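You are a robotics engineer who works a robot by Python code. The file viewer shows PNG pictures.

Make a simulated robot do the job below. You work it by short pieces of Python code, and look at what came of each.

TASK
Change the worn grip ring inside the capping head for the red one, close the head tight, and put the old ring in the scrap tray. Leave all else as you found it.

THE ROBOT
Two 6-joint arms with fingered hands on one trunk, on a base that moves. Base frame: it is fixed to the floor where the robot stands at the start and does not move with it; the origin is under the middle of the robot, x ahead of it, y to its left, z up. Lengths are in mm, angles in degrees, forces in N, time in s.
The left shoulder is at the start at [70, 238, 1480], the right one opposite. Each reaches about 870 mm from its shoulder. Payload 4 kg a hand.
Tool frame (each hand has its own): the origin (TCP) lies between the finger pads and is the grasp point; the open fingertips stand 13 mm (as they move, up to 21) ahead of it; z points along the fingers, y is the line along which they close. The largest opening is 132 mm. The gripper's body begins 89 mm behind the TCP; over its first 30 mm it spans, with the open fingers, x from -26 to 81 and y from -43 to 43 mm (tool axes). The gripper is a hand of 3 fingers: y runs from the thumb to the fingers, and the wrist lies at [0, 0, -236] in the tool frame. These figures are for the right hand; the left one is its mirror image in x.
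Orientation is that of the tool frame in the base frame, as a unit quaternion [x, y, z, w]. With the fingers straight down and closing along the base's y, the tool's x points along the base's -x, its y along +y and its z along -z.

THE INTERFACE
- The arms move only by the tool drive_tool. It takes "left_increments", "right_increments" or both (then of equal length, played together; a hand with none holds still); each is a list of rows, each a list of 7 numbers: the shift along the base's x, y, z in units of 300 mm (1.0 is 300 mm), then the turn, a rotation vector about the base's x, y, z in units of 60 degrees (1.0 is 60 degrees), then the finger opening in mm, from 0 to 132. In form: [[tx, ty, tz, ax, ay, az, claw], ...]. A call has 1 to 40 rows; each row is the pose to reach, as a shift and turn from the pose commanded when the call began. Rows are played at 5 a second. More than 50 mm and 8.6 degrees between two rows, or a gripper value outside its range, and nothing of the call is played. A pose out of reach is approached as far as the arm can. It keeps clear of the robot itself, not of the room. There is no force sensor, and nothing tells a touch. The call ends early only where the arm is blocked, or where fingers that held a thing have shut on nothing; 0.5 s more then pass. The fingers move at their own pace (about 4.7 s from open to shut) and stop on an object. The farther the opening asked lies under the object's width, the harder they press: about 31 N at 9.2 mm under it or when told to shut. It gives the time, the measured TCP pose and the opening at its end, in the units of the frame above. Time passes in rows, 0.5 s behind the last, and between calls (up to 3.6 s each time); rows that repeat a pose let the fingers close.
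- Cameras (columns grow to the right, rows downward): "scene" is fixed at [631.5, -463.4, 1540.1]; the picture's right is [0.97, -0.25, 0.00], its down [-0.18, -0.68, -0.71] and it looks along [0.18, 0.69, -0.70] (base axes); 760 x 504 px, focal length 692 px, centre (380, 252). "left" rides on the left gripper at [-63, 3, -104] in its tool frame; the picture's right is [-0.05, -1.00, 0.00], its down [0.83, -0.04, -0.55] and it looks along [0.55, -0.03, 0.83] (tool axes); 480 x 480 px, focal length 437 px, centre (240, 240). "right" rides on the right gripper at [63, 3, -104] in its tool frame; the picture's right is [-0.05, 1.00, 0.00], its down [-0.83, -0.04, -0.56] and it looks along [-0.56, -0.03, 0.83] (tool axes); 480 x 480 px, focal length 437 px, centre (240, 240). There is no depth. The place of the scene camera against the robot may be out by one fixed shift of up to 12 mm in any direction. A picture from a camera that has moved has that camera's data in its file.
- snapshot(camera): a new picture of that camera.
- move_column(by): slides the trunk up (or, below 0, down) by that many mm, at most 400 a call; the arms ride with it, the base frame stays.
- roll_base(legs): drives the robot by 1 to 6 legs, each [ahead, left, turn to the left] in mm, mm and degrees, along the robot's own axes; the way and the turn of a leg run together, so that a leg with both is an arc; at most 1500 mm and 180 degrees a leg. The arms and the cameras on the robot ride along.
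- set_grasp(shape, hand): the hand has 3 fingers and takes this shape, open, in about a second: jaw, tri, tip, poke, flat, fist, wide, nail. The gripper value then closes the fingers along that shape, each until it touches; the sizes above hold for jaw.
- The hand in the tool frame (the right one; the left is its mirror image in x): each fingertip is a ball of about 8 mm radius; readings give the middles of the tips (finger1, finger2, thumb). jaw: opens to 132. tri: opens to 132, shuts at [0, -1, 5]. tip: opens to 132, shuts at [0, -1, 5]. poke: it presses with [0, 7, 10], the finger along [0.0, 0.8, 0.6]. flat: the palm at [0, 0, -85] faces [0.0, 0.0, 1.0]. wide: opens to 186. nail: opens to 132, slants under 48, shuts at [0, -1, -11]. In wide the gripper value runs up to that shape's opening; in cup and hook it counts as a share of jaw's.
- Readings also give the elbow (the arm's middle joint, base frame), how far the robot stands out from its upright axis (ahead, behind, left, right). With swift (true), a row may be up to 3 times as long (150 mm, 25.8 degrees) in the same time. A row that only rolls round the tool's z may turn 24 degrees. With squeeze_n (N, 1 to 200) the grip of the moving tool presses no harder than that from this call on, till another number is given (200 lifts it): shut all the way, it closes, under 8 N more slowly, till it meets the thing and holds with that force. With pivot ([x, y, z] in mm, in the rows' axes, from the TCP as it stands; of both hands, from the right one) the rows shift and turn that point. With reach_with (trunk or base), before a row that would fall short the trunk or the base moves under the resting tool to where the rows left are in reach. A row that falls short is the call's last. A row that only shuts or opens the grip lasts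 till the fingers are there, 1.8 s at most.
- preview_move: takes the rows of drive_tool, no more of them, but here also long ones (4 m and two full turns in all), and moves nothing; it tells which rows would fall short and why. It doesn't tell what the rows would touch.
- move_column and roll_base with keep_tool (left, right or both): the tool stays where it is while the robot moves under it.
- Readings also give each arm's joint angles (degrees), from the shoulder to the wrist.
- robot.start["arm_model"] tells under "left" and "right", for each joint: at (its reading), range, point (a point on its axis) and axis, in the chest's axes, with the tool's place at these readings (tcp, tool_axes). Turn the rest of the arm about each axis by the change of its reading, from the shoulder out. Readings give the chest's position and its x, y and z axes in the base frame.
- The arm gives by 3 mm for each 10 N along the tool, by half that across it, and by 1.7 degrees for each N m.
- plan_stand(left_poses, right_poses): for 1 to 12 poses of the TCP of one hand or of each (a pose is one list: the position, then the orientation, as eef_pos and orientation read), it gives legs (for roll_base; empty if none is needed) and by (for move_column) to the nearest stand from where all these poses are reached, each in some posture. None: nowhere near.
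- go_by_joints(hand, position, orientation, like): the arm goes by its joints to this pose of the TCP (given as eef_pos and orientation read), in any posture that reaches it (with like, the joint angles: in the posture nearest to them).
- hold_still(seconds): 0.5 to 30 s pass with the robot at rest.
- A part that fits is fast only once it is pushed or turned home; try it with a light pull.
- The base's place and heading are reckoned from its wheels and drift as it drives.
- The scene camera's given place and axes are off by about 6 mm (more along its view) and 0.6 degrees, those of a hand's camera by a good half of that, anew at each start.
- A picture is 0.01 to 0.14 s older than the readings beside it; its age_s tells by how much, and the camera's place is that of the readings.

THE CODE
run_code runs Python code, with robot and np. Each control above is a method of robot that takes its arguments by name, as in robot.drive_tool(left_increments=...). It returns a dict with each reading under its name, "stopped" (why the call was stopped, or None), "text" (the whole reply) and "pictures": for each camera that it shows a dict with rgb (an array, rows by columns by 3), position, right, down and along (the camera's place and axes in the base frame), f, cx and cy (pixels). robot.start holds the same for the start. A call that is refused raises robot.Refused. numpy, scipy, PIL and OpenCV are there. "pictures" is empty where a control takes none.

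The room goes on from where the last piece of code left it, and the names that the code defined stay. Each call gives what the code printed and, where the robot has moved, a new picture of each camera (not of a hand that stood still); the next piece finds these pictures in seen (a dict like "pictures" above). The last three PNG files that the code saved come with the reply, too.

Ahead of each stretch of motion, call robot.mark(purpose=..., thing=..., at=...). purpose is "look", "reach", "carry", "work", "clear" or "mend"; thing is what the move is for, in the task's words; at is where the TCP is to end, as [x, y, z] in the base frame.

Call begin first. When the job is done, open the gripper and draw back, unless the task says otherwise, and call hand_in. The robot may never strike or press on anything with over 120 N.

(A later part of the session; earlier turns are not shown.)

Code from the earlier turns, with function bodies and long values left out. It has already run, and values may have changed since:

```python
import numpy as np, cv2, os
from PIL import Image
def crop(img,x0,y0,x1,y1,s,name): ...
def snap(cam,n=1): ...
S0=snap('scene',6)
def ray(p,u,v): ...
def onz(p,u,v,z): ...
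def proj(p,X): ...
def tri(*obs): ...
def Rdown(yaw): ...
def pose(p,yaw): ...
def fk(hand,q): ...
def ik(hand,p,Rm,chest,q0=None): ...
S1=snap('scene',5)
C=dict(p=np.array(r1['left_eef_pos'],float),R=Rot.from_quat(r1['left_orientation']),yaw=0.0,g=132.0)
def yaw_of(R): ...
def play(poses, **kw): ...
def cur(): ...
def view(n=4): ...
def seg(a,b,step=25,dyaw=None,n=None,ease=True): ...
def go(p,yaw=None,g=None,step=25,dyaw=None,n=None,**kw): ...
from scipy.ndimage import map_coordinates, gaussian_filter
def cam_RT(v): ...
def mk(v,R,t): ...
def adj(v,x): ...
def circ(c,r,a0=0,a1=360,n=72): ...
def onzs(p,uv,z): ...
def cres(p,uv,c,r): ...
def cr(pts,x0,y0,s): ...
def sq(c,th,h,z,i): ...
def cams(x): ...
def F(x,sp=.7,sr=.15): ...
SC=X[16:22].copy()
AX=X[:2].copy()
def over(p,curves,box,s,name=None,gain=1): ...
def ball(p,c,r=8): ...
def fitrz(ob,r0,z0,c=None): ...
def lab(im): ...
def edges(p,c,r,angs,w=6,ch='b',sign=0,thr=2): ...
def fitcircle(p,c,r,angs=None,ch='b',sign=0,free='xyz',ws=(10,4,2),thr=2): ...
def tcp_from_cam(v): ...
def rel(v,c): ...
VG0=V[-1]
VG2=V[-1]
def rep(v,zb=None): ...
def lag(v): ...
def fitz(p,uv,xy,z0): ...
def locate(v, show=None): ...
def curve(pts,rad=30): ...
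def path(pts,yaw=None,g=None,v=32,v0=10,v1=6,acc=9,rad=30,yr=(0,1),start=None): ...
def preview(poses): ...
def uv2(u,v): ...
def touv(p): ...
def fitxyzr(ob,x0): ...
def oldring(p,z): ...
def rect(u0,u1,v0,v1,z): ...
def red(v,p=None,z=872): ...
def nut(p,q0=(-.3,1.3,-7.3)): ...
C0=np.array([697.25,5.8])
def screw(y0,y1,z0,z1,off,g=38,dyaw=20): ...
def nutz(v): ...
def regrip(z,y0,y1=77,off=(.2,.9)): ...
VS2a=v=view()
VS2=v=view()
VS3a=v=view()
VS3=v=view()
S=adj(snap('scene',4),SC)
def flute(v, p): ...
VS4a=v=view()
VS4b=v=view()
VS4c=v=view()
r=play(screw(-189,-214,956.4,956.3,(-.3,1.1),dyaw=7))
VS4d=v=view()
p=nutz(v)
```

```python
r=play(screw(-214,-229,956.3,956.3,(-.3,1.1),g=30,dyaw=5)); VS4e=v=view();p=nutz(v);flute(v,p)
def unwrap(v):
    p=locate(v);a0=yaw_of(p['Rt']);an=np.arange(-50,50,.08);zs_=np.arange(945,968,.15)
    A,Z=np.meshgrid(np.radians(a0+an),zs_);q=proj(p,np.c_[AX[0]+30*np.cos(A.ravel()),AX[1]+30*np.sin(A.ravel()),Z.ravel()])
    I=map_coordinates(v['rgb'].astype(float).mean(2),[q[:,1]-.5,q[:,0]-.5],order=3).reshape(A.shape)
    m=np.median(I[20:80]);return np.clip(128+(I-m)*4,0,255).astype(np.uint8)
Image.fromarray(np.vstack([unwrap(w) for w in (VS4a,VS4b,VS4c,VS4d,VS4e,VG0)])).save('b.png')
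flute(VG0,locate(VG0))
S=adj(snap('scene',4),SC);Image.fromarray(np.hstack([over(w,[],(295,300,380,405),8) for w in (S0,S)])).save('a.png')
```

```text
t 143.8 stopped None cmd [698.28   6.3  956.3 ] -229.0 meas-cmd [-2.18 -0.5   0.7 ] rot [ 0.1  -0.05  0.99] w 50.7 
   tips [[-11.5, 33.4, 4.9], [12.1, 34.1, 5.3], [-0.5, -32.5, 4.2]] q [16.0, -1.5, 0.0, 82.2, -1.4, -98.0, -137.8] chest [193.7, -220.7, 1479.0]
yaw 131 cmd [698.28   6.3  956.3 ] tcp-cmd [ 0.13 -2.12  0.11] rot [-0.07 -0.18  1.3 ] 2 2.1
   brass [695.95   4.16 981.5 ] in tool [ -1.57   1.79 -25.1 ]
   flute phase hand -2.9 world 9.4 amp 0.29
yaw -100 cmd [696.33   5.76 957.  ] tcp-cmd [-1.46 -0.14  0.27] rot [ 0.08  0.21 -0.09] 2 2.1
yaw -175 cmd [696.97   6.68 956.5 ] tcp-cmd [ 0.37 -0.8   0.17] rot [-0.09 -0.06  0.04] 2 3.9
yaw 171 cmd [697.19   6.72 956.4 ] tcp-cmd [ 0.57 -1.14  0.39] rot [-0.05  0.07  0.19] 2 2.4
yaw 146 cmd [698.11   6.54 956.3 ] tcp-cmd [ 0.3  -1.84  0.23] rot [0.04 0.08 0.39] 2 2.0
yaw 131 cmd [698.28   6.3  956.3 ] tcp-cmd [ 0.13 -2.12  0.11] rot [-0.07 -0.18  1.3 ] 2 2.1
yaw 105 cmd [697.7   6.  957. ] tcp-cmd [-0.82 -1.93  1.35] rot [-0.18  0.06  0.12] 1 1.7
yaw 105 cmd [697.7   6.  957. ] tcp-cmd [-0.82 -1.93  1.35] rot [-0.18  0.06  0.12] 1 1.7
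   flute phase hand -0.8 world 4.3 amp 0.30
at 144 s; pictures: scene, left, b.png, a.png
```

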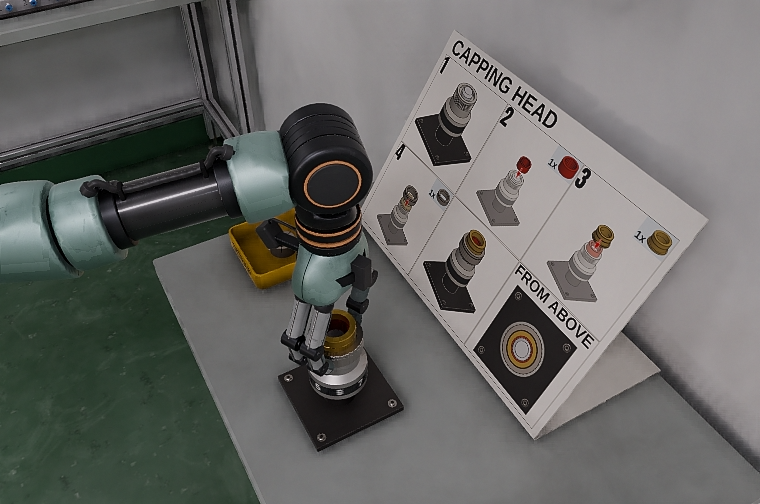

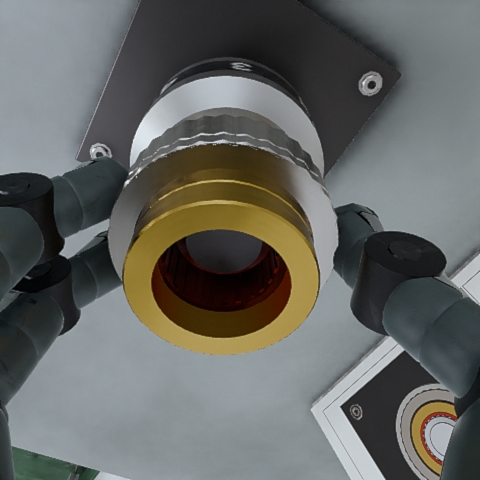

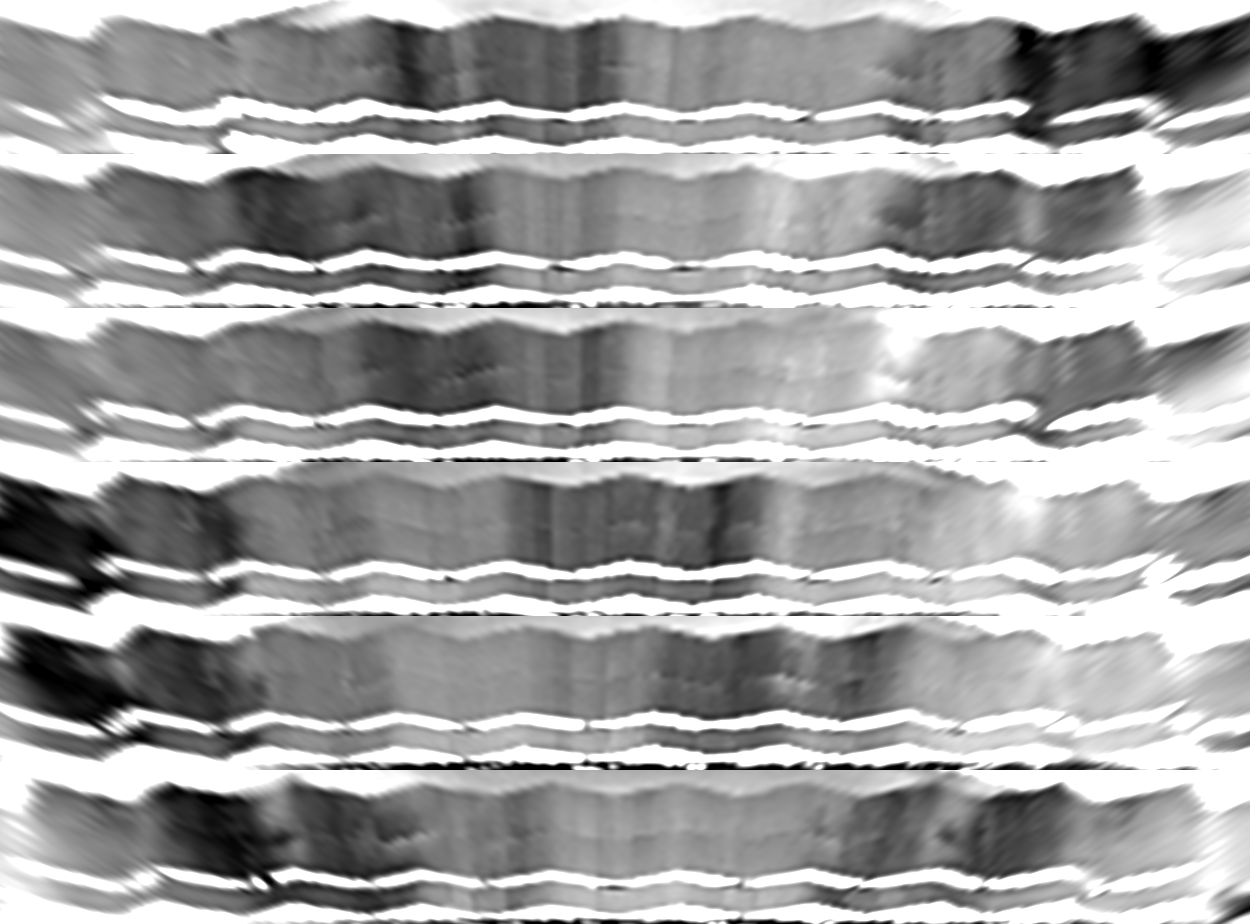

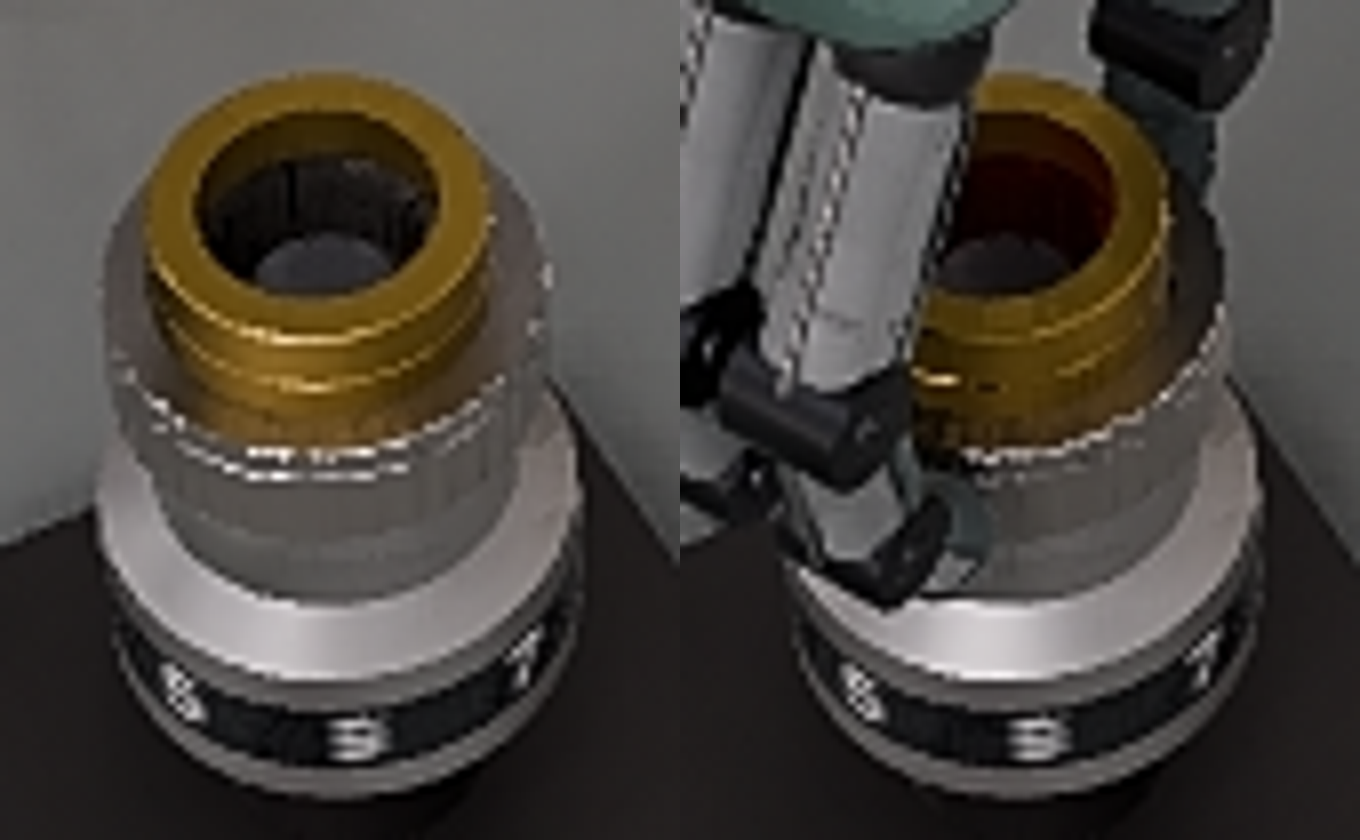

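```python
r=play(screw(-229,-243,956.3,956.3,(-.3,1.1),g=30,dyaw=5)); VS4f=v=view();p=nutz(v);flute(v,p)
Image.fromarray(np.vstack([unwrap(w) for w in (VS4c,VS4d,VS4e,VS4f)])).save('b.png')
```

```text
t 144.8 stopped None cmd [698.37   6.03 956.3 ] -243.0 meas-cmd [-0.07 -0.03  0.5 ] rot [ 0.1  -0.06  1.41] w 50.7 
   tips [[-11.7, 34.3, 5.2], [11.9, 33.0, 4.8], [-0.5, -32.5, 4.2]] q [16.1, -1.7, 0.0, 82.0, -1.7, -97.8, -151.3] chest [193.8, -221.1, 1479.0]
yaw 117 cmd [698.37   6.03 956.3 ] tcp-cmd [ 0.98 -3.8   0.5 ] rot [-0.04 -0.16  1.51] 1 1.7
   brass [696.07   4.13 981.82] in tool [ -3.18   1.92 -25.02]
   flute phase hand 3.1 world 1.7 amp 0.35
yaw 171 cmd [697.19   6.72 956.4 ] tcp-cmd [ 0.57 -1.14  0.39] rot [-0.05  0.07  0.19] 2 2.4
yaw 146 cmd [698.11   6.54 956.3 ] tcp-cmd [ 0.3  -1.84  0.23] rot [0.04 0.08 0.39] 2 2.0
yaw 131 cmd [698.28   6.3  956.3 ] tcp-cmd [ 0.13 -2.12  0.11] rot [-0.07 -0.18  1.3 ] 2 2.1
yaw 117 cmd [698.37   6.03 956.3 ] tcp-cmd [ 0.98 -3.8   0.5 ] rot [-0.04 -0.16  1.51] 1 1.7
at 145 s; pictures: scene, left, b.png
```

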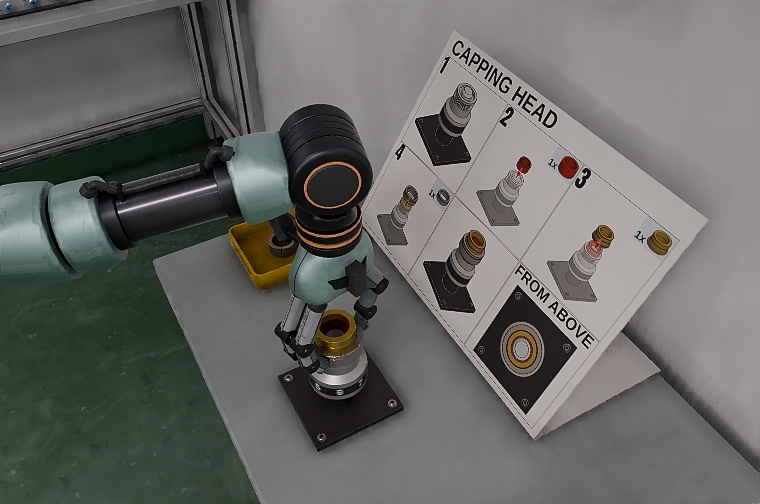

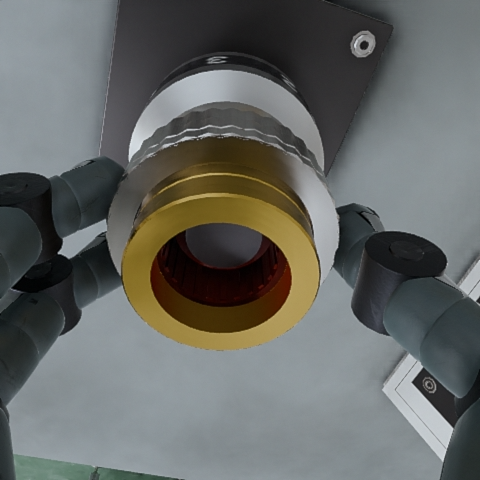

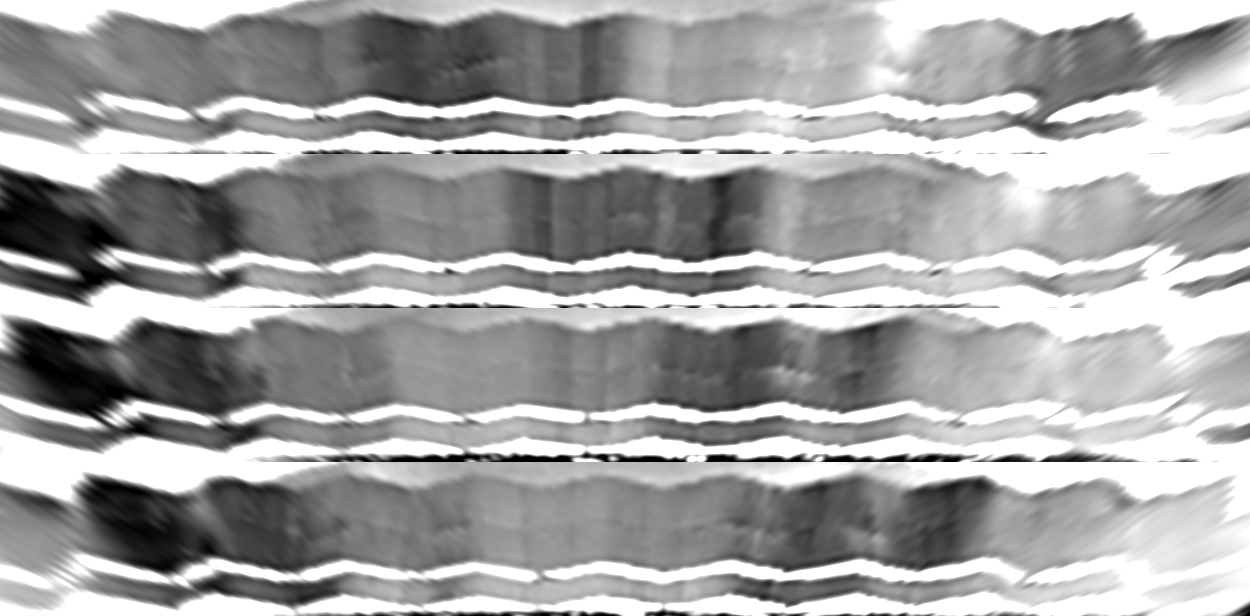

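```python
r=play(screw(-243,-250,956.3,956.3,(-.3,1.1),g=30,dyaw=4)); VS4g=v=view();p=nutz(v);flute(v,p)
Image.fromarray(np.vstack([unwrap(w) for w in (VS4e,VS4f,VS4g)])).save('b.png')
```

```text
t 145.4 stopped None cmd [698.39   5.89 956.3 ] -250.0 meas-cmd [ 0.11 -4.69  1.2 ] rot [-0.04 -0.25  0.78] w 49.6 
   tips [[-11.7, 34.3, 5.2], [11.9, 31.0, 4.4], [-0.5, -32.5, 4.2]] q [16.0, -2.0, 0.0, 82.2, -1.6, -97.7, -158.8] chest [195.9, -223.1, 1479.3]
yaw 110 cmd [698.39   5.89 956.3 ] tcp-cmd [ 1.4  -7.79  1.07] rot [-0.43 -0.24  0.9 ] 2 8.1
   brass [696.03   4.45 982.41] in tool [ -7.05   1.22 -25.11]
   flute phase hand 0.8 world 1.7 amp 0.36
yaw 131 cmd [698.28   6.3  956.3 ] tcp-cmd [ 0.13 -2.12  0.11] rot [-0.07 -0.18  1.3 ] 2 2.1
yaw 117 cmd [698.37   6.03 956.3 ] tcp-cmd [ 0.98 -3.8   0.5 ] rot [-0.04 -0.16  1.51] 1 1.7
yaw 110 cmd [698.39   5.89 956.3 ] tcp-cmd [ 1.4  -7.79  1.07] rot [-0.43 -0.24  0.9 ] 2 8.1
at 145 s; pictures: scene, left, b.png
```

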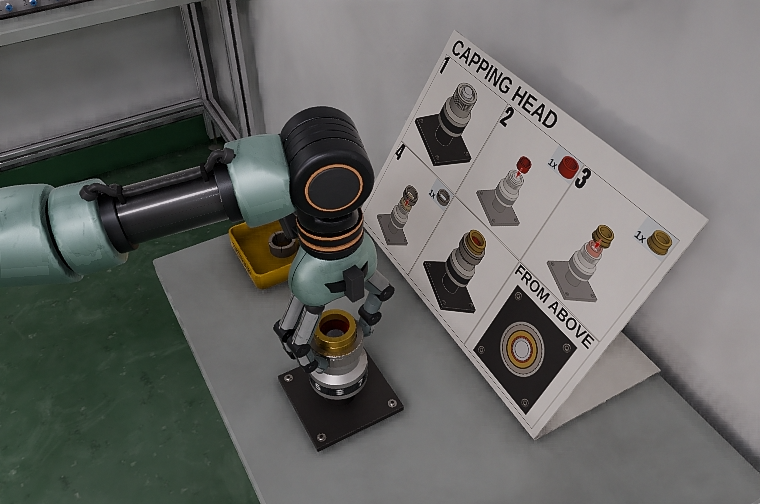

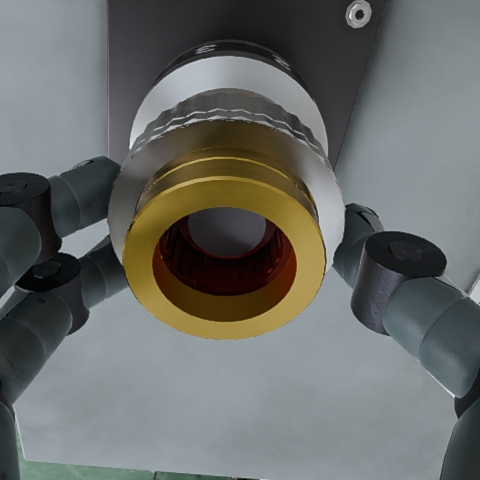

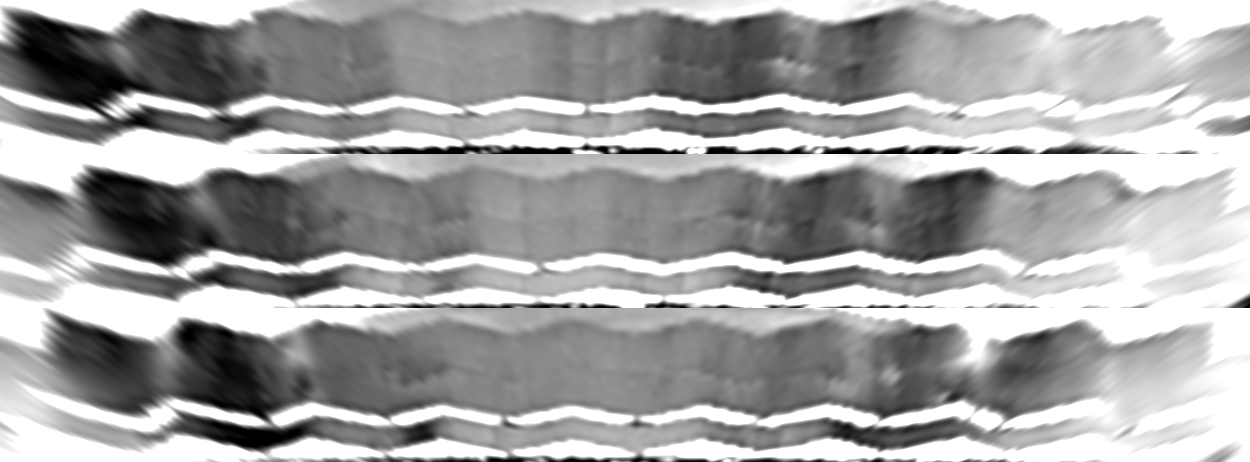

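```python
robot.mark(purpose="clear",thing="capping head",at=[640,100,1035])
P=C['p'].copy()
ps=[(P,-250,90)]+path([[*P[:2],1035],[640,100,1035]],g=90,v0=8,v1=10,rad=25,start=(P,-250,90))
t=preview(ps)
if 'every row' in t:
    r=play(ps)
    S=adj(snap('scene',5),SC);Image.fromarray(np.hstack([over(w,[],(295,300,380,405),8) for w in (S0,S)])).save('a.png')
    Image.fromarray(np.hstack([over(w,[],(200,180,440,460),3) for w in (S1,S)])).save('b.png')
```

```text
every row is in reach
left fingertips at the last pose, as now bent (base frame): [[601.0, 100.0, 1030.0], [613.0, 79.0, 1030.0], [669.0, 112.0, 1032.0]]
t 148.9 stopped None cmd [ 640.  100. 1035.] -250.0 meas-cmd [-3.6  1.5  0.9] rot [ 0.12 -0.23 -0.05] w 90.5 
   tips [[-12.4, 53.5, 5.0], [11.5, 52.9, 4.6], [-0.1, -54.1, 3.9]] q [7.9, 17.9, 0.0, 105.0, 19.0, -111.8, -155.1] chest [192.3, -218.6, 1479.0]
at 149 s; pictures: scene, left, a.png, b.png
```

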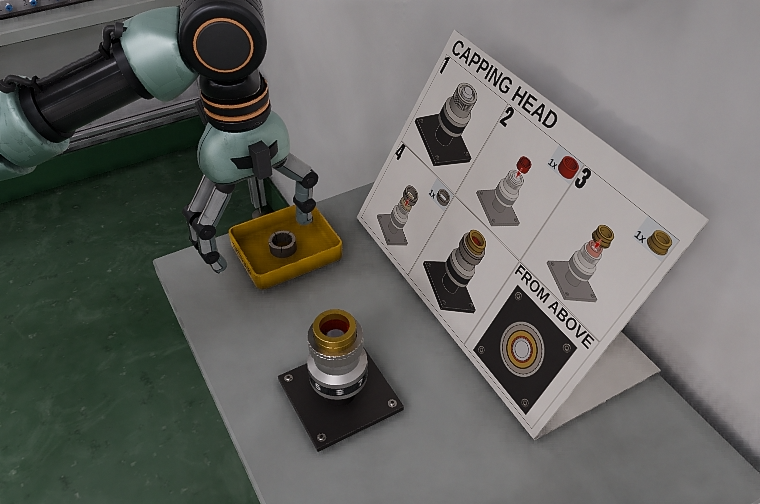

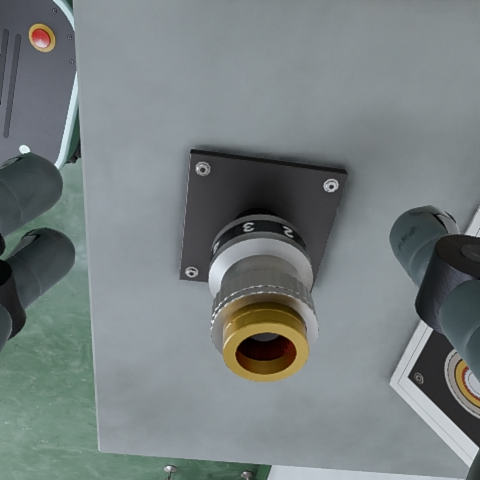

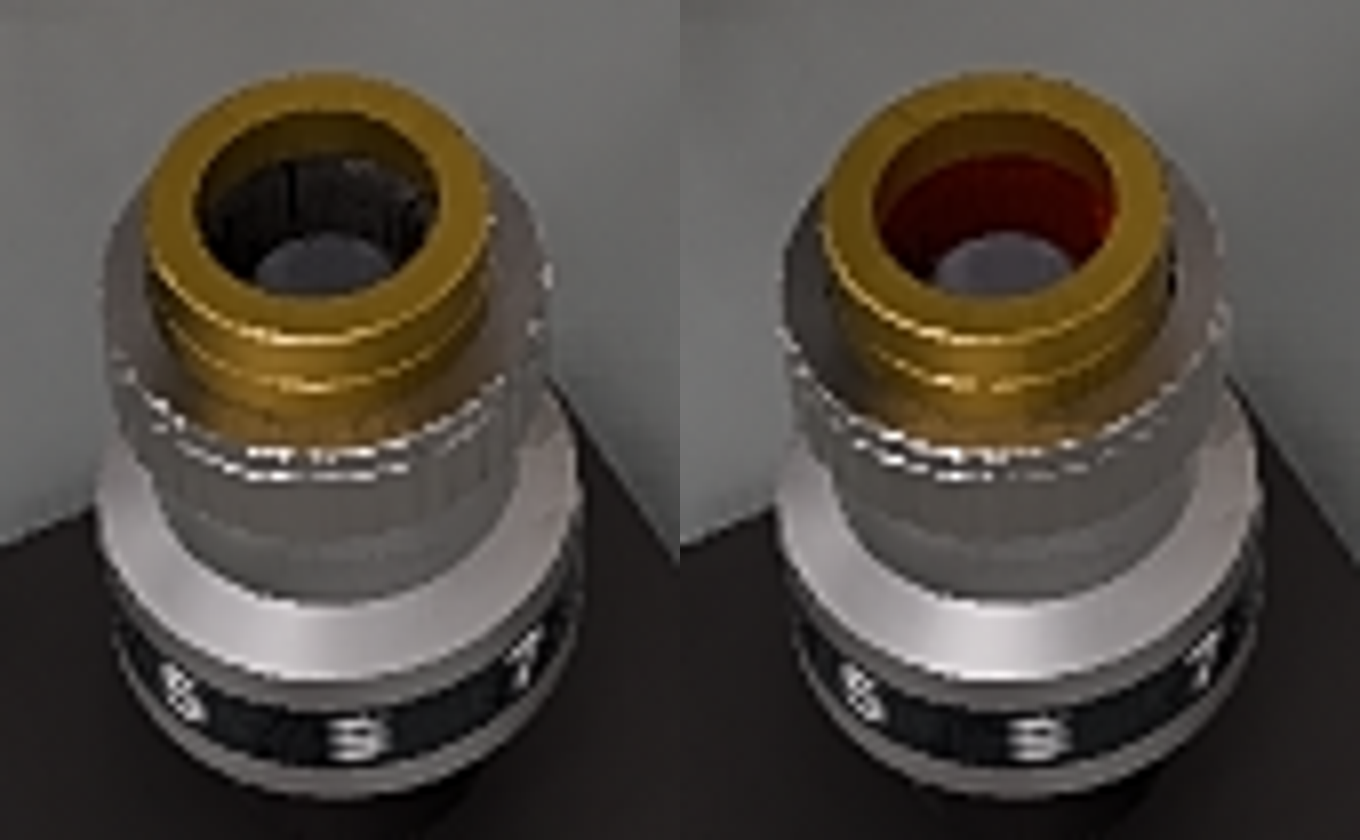

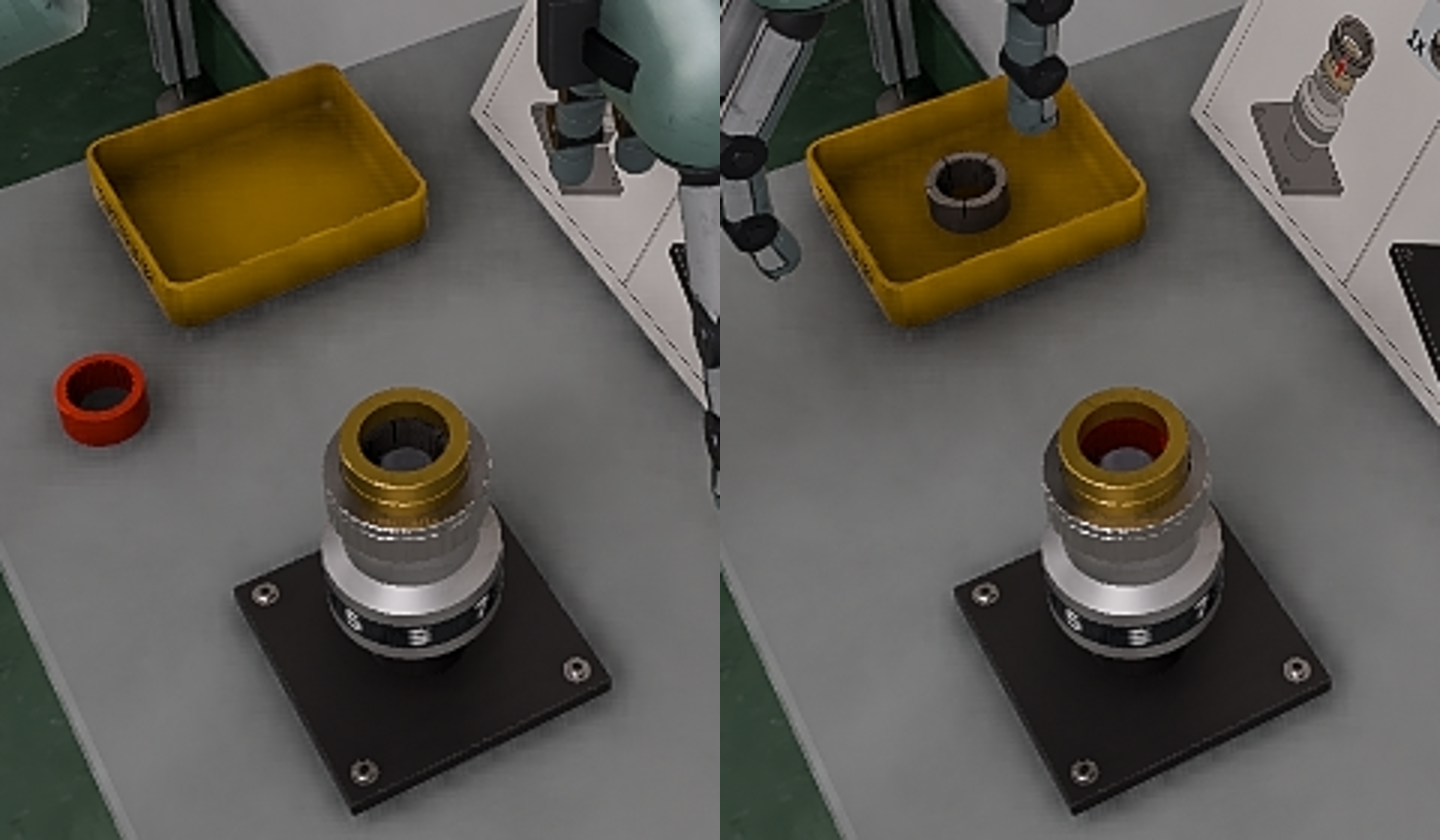

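Request:
hand_in()

```text
Handed in.
```

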